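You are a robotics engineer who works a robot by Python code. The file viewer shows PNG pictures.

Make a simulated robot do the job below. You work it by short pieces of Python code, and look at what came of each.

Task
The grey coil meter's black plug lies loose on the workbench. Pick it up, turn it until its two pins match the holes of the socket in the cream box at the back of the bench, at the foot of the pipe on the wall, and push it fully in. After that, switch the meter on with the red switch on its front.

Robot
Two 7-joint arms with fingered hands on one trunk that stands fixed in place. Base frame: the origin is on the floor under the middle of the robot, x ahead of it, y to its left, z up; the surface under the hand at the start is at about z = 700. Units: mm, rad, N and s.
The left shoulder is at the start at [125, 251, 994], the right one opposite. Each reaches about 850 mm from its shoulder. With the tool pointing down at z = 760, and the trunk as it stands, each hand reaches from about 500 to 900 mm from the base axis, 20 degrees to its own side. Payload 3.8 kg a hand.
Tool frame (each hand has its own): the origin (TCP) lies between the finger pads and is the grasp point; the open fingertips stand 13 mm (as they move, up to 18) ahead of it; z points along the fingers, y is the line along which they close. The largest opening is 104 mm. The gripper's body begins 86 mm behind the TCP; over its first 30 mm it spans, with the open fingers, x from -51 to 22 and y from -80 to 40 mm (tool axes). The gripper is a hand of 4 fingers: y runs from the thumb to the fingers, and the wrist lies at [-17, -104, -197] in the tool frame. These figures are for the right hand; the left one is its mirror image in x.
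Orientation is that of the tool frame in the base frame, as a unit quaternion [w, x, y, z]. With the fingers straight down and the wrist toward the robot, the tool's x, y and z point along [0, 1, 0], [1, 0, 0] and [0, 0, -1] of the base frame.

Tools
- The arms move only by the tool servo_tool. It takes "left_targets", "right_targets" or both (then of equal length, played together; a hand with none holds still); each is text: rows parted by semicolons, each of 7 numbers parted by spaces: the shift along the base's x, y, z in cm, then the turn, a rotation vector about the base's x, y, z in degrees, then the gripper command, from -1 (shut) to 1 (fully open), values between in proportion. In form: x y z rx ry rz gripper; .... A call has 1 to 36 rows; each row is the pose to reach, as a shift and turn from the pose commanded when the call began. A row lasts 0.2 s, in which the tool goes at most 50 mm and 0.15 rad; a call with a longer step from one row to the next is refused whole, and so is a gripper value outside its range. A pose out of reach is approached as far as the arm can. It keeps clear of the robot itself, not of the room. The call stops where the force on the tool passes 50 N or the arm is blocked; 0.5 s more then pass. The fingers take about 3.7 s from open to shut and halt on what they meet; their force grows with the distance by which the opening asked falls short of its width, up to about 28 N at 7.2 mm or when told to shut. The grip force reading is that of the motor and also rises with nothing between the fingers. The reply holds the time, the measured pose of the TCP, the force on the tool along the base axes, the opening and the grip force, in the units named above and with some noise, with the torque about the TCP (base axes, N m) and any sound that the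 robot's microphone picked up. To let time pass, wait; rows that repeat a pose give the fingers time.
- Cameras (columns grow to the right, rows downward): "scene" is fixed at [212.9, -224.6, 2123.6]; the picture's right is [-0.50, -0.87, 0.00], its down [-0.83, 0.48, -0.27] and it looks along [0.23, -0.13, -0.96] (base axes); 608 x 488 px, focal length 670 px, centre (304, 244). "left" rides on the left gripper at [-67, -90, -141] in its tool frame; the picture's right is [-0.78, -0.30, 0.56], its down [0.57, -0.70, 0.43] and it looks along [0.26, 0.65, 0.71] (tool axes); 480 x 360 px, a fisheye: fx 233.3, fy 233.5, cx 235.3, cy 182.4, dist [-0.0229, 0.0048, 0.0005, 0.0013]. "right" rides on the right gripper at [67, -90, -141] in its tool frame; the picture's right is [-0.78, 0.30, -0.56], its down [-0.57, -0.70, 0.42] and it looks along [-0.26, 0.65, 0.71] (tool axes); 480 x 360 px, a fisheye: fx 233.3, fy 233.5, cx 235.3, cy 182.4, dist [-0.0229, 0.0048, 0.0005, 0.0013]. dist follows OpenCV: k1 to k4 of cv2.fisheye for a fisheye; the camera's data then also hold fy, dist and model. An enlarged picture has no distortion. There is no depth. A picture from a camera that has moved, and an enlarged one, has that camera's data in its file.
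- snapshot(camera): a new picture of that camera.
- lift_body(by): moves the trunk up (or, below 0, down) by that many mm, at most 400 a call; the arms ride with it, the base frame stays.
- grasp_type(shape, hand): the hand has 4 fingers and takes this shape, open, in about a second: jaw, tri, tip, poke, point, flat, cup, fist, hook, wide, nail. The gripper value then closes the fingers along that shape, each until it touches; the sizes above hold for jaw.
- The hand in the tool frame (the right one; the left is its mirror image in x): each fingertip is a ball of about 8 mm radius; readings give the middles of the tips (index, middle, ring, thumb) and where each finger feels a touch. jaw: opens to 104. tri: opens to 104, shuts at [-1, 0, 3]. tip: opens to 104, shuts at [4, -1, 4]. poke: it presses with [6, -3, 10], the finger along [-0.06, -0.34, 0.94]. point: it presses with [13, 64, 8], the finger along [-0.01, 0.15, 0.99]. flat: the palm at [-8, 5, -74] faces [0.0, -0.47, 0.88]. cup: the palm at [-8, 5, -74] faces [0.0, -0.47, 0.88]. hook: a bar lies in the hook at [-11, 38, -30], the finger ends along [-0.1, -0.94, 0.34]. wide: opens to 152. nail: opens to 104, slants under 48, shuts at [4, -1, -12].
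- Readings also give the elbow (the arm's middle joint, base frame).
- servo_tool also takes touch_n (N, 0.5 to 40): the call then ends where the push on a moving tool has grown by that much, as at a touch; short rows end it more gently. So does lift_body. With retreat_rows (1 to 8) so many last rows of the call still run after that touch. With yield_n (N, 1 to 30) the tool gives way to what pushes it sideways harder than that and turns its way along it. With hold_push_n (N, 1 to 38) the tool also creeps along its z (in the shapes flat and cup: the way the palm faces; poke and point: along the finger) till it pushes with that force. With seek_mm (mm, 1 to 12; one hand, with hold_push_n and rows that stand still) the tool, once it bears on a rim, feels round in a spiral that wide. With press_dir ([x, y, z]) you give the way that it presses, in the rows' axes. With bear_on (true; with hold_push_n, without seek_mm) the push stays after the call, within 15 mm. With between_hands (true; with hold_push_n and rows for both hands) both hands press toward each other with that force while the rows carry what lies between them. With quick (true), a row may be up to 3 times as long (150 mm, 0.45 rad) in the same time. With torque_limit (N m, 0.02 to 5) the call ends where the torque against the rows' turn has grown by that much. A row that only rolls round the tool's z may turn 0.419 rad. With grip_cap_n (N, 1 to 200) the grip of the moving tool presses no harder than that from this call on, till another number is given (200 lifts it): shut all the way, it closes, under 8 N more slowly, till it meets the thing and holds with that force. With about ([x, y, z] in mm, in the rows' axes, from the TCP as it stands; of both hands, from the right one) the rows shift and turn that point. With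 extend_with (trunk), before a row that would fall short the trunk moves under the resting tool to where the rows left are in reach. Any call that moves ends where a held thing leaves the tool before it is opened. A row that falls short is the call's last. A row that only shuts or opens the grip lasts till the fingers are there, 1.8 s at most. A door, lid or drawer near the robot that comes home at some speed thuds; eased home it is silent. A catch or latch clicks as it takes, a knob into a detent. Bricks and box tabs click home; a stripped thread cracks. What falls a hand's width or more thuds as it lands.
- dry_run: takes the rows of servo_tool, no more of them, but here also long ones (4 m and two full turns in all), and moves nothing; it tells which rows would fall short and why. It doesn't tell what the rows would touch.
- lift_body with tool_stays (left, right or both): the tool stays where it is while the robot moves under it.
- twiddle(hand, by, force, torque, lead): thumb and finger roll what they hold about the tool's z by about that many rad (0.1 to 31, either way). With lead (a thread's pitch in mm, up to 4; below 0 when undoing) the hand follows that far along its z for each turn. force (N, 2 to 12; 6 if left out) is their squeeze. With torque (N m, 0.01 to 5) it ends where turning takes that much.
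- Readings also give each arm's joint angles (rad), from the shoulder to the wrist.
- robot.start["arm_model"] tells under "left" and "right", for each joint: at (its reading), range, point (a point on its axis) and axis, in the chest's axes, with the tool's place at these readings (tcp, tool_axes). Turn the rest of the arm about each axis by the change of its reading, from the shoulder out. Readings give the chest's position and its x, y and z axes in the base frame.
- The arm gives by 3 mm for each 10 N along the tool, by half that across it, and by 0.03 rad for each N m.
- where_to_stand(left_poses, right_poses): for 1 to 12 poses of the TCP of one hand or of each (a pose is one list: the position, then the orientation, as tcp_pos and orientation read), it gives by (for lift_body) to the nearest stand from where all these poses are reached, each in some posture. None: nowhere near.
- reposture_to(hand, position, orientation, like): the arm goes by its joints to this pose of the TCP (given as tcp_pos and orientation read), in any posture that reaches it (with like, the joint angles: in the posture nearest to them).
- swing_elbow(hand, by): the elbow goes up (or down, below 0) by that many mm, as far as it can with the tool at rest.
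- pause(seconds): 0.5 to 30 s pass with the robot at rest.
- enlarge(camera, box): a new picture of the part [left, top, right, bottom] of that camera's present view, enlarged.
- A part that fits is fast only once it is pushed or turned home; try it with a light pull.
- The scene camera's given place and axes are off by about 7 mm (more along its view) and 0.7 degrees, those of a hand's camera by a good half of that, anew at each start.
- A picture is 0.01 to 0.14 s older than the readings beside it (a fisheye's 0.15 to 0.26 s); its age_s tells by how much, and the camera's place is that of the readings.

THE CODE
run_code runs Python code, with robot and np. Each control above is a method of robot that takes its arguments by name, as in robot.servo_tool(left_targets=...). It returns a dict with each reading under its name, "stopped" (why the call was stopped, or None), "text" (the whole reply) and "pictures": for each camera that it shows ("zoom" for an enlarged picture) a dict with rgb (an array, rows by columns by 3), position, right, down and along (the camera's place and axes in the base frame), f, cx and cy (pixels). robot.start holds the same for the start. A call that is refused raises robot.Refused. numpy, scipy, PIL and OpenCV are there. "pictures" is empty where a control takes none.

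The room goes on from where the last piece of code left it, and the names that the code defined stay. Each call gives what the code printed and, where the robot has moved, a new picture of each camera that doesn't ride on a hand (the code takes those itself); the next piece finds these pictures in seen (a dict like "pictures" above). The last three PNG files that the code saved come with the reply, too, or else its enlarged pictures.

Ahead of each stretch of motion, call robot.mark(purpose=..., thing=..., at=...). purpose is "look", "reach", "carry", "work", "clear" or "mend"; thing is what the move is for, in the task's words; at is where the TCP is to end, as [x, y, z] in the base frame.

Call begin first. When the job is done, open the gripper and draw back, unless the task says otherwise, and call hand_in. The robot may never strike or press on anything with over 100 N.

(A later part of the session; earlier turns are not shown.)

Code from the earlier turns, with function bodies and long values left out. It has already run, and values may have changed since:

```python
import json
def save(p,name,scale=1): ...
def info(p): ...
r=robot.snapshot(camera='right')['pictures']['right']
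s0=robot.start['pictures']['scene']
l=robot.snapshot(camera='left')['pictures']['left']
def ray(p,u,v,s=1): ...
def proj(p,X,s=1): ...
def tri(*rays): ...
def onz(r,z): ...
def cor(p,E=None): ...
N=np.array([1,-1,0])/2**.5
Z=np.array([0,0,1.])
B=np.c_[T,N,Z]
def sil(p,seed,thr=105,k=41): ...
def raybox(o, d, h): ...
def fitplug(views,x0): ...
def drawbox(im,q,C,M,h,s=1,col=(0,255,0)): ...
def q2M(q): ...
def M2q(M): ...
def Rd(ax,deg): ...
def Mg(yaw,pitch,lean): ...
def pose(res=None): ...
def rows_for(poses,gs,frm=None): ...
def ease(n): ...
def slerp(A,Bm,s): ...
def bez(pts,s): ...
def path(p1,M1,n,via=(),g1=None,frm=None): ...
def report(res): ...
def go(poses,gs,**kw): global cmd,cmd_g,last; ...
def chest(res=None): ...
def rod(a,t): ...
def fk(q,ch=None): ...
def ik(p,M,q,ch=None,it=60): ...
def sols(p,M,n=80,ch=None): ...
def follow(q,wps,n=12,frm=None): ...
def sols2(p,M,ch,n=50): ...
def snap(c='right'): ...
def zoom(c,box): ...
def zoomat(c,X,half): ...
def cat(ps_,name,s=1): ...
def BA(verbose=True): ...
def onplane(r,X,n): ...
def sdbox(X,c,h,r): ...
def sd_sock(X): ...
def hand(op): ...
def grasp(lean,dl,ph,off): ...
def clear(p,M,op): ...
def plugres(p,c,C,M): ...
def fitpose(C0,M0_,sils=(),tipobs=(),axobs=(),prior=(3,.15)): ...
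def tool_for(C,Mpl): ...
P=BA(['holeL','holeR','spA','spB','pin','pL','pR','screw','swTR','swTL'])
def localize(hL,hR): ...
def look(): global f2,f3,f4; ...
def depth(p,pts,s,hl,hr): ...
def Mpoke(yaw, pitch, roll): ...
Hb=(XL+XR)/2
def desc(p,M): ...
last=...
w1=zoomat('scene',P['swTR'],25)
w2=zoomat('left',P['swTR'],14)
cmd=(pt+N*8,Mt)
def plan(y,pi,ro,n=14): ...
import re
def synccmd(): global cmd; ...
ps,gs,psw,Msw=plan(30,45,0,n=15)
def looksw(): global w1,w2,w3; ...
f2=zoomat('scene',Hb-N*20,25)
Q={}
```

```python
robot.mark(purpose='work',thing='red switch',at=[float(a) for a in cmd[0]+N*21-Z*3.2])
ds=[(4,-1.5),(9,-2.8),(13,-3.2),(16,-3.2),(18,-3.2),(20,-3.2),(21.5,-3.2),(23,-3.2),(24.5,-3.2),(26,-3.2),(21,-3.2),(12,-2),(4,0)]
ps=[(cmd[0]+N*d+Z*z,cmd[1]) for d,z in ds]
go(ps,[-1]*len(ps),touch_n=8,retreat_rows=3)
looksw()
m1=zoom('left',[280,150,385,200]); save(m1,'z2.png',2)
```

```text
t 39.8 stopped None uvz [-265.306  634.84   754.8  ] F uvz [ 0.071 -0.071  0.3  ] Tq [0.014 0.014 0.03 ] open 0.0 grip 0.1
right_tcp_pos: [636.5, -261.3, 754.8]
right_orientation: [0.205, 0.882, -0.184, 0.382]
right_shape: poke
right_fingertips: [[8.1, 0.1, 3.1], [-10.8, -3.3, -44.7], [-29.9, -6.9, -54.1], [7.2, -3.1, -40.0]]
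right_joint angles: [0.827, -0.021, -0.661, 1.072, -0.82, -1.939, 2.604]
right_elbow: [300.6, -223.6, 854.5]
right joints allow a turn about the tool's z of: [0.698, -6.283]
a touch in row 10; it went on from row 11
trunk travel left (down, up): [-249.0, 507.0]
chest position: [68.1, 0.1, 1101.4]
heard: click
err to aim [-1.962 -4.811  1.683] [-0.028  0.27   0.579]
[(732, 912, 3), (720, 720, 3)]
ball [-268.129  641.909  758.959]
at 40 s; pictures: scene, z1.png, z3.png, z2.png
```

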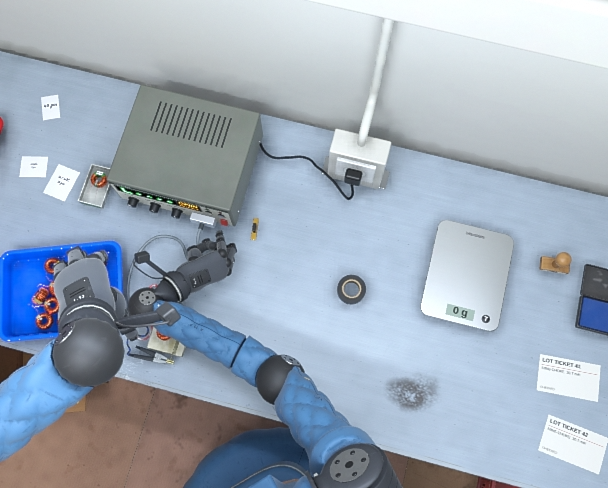

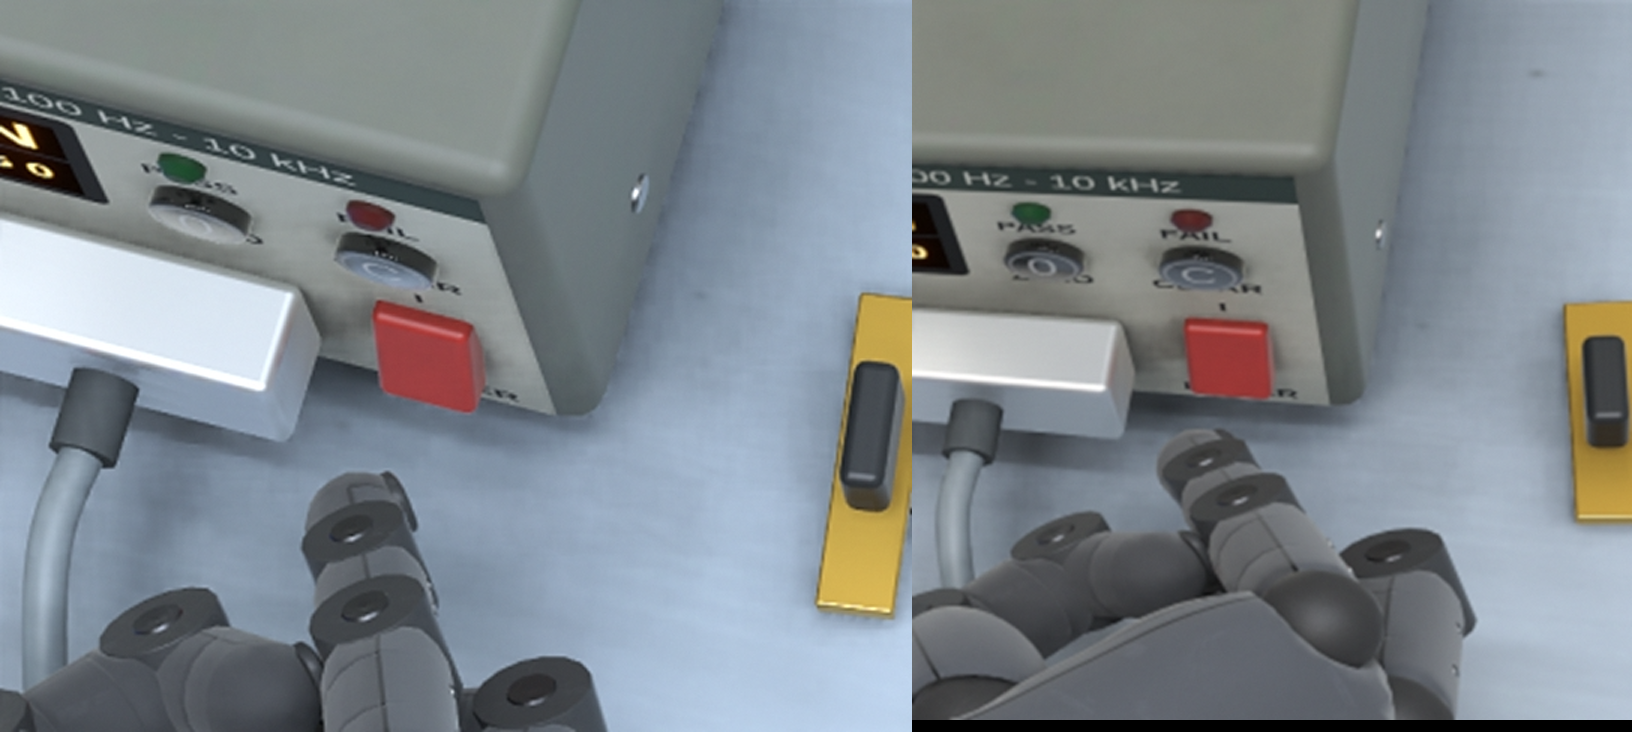

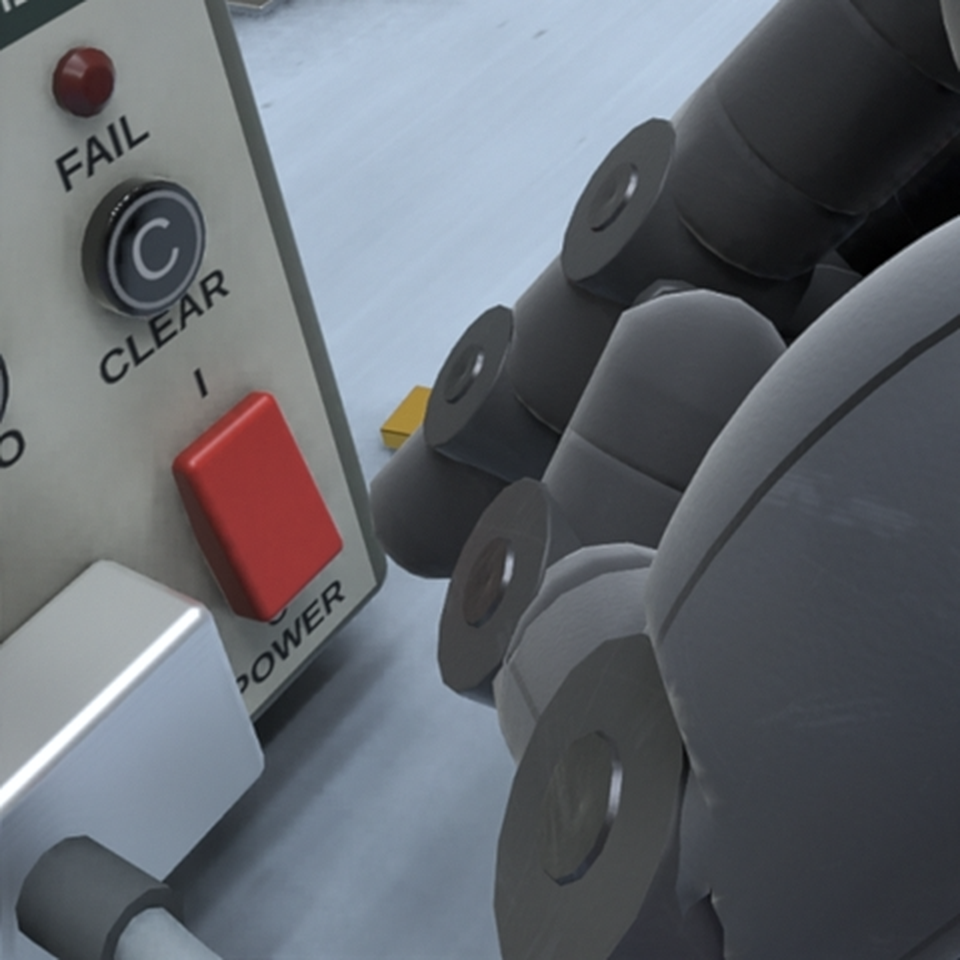

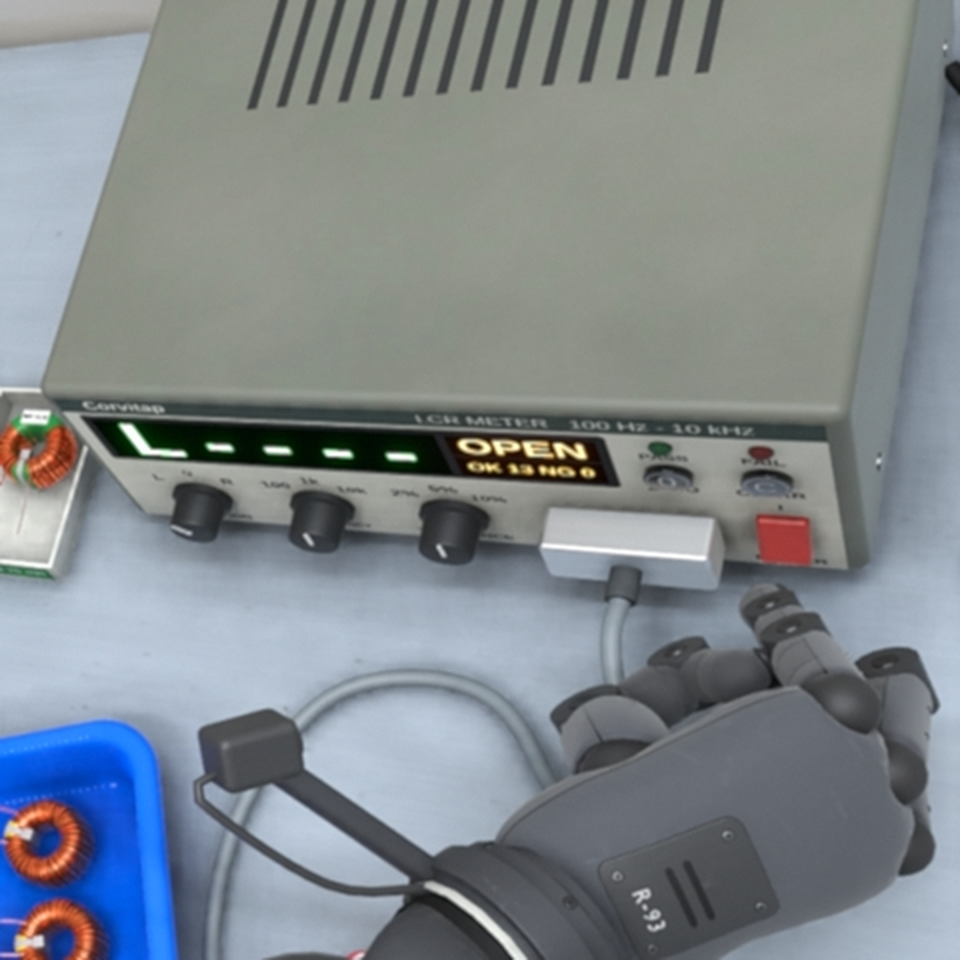

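```python
cmd=pose(); pe=B@np.array([-140,610,890.]); Me=Mpoke(45,45,0)
ps,gs=path(pe,Me,9,via=[B@np.array([-225,595,825.])],g1=-1)
t=robot.dry_run(right_targets=rows_for(ps,gs))['text']; print(t)
if t.startswith('every row'):
    robot.mark(purpose='clear',thing='red switch',at=[float(a) for a in pe])
    go(ps,gs)
    last=robot.grasp_type(shape='jaw',hand='right'); report(last)
    f2=zoomat('scene',Hb-N*20,25); m1=zoom('left',[280,150,385,200]); cat([f2,m1],'z2.png',1.5)
    cat([s0,snap('scene')],'z1.png',1.3)
```

```text
every row is in reach
right fingertips at the last pose, as now bent (base frame): [[536.0, -334.0, 892.0], [491.0, -315.0, 908.0], [473.0, -308.0, 898.0], [506.0, -317.0, 918.0]]
t 42.0 stopped None uvz [-140.219  610.728  888.8  ] F uvz [0.919 0.495 0.3  ] Tq [ 0.     0.014 -0.02 ] open 0.0 grip 0.1
right_tcp_pos: [531.0, -332.7, 888.8]
right_orientation: [0.159, 0.898, -0.07, 0.405]
right_shape: poke
right_fingertips: [[8.1, 0.1, 3.1], [-10.8, -3.3, -44.7], [-29.9, -6.9, -54.1], [7.2, -3.1, -40.0]]
right_joint angles: [0.482, 0.222, -0.449, 2.133, -0.984, -1.969, 1.871]
right_elbow: [206.1, -309.3, 800.3]
right joints allow a turn about the tool's z of: [0.873, -6.283]
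trunk travel left (down, up): [-249.0, 507.0]
chest position: [67.6, -0.2, 1101.7]
err to aim [-0.219  0.728 -1.2  ] [ 0.208 -0.088  0.029]
t 42.9 stopped None uvz [-140.149  610.375  888.3  ] F uvz [-0.354 -0.919  1.1  ] Tq [ 0.035 -0.007 -0.06 ] open 91.7 grip 0.1
right_tcp_pos: [530.7, -332.5, 888.3]
right_orientation: [0.157, 0.898, -0.071, 0.404]
right_shape: jaw
right_fingertips: [[12.1, 52.7, 4.3], [-10.9, 51.6, 3.7], [-34.0, 50.3, 1.3], [0.5, -55.0, 2.4]]
right_joint angles: [0.48, 0.222, -0.447, 2.133, -0.983, -1.969, 1.871]
right_elbow: [206.1, -309.3, 800.3]
trunk travel left (down, up): [-249.0, 507.0]
chest position: [67.5, -0.2, 1101.8]
[(732, 912, 3), (720, 720, 3)]
[(634, 790, 3), (634, 790, 3)]
at 44 s; pictures: scene, z2.png, z1.png
```

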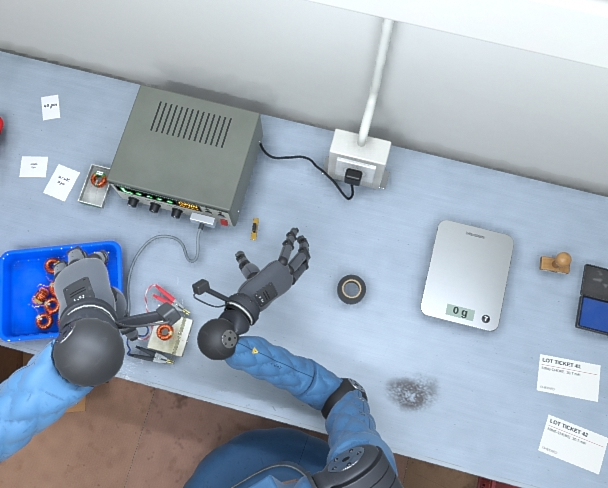

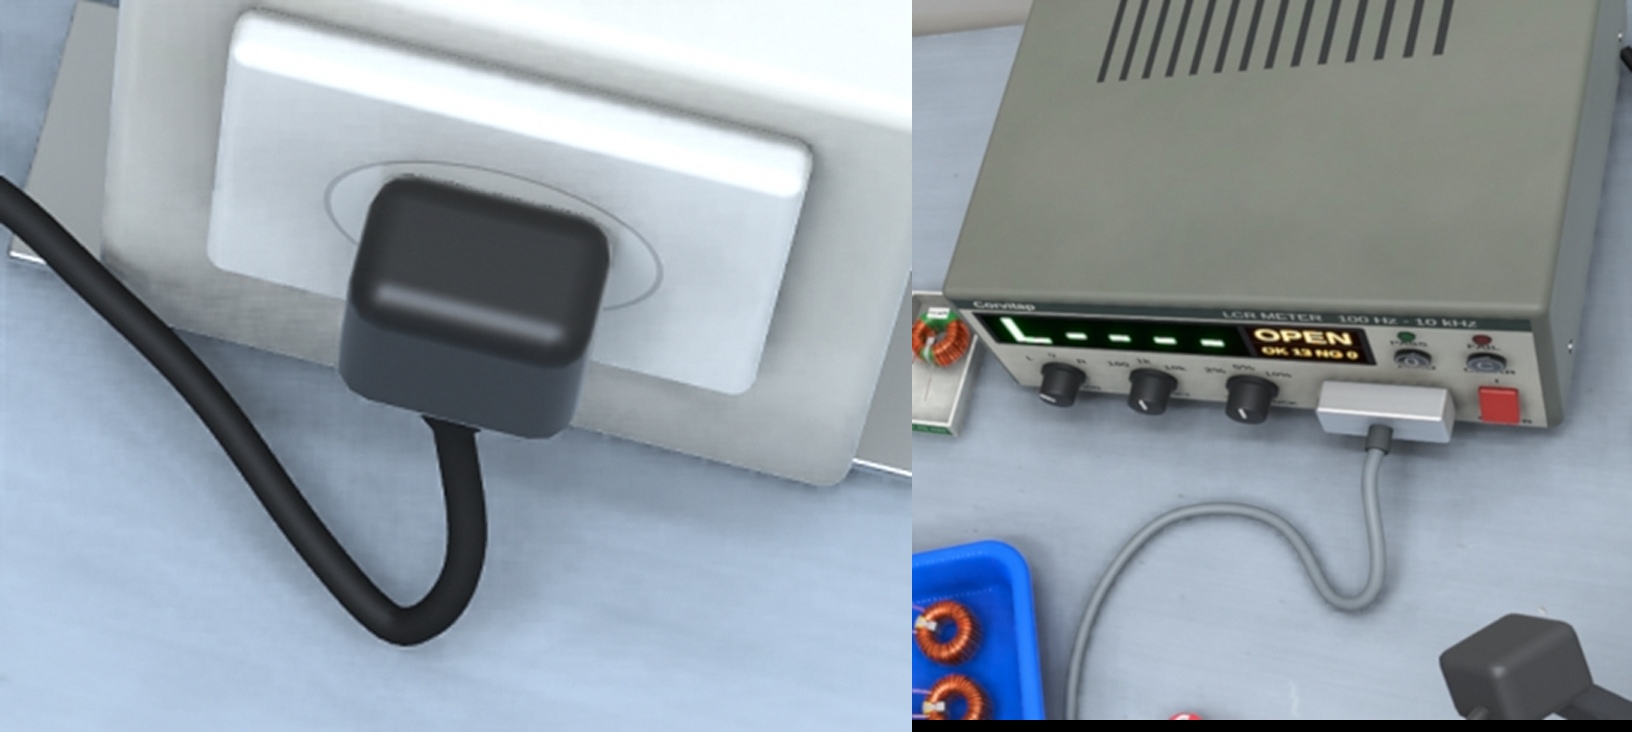

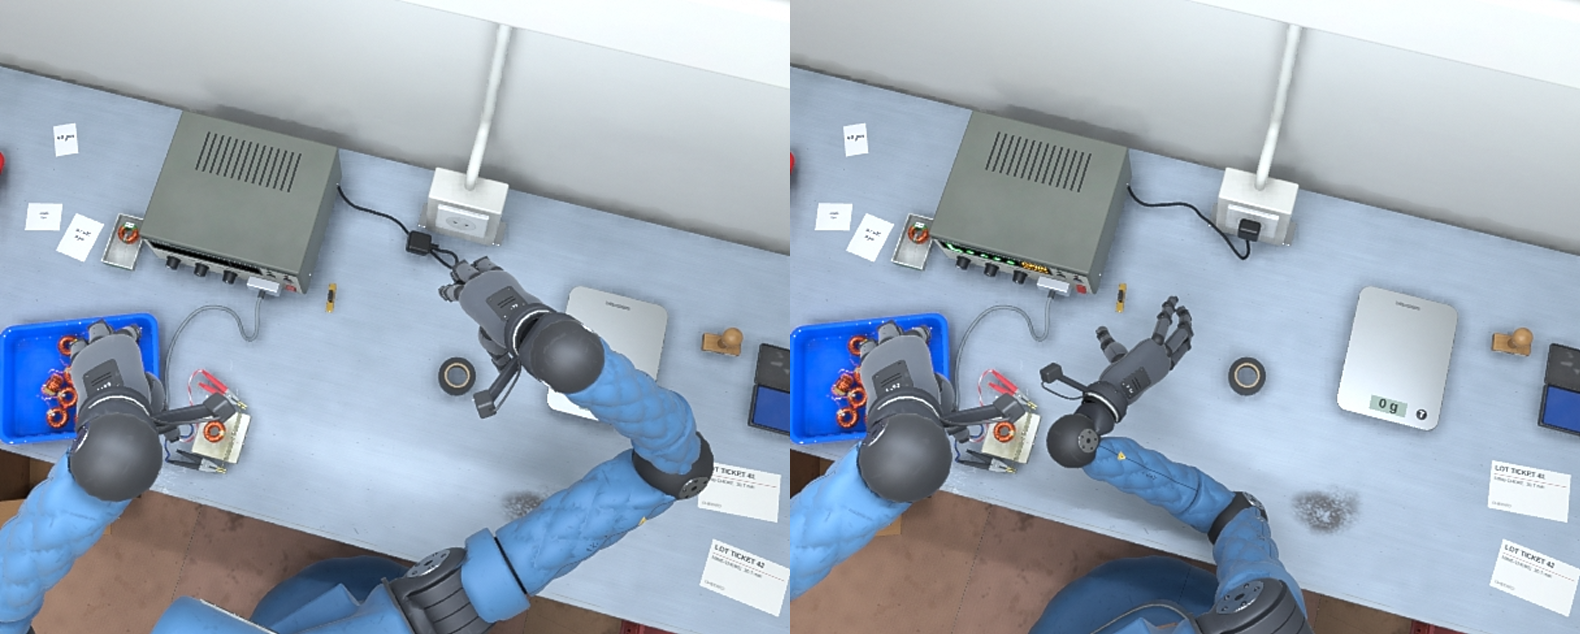

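Request:
hand_in()

```text
Handed in.
```

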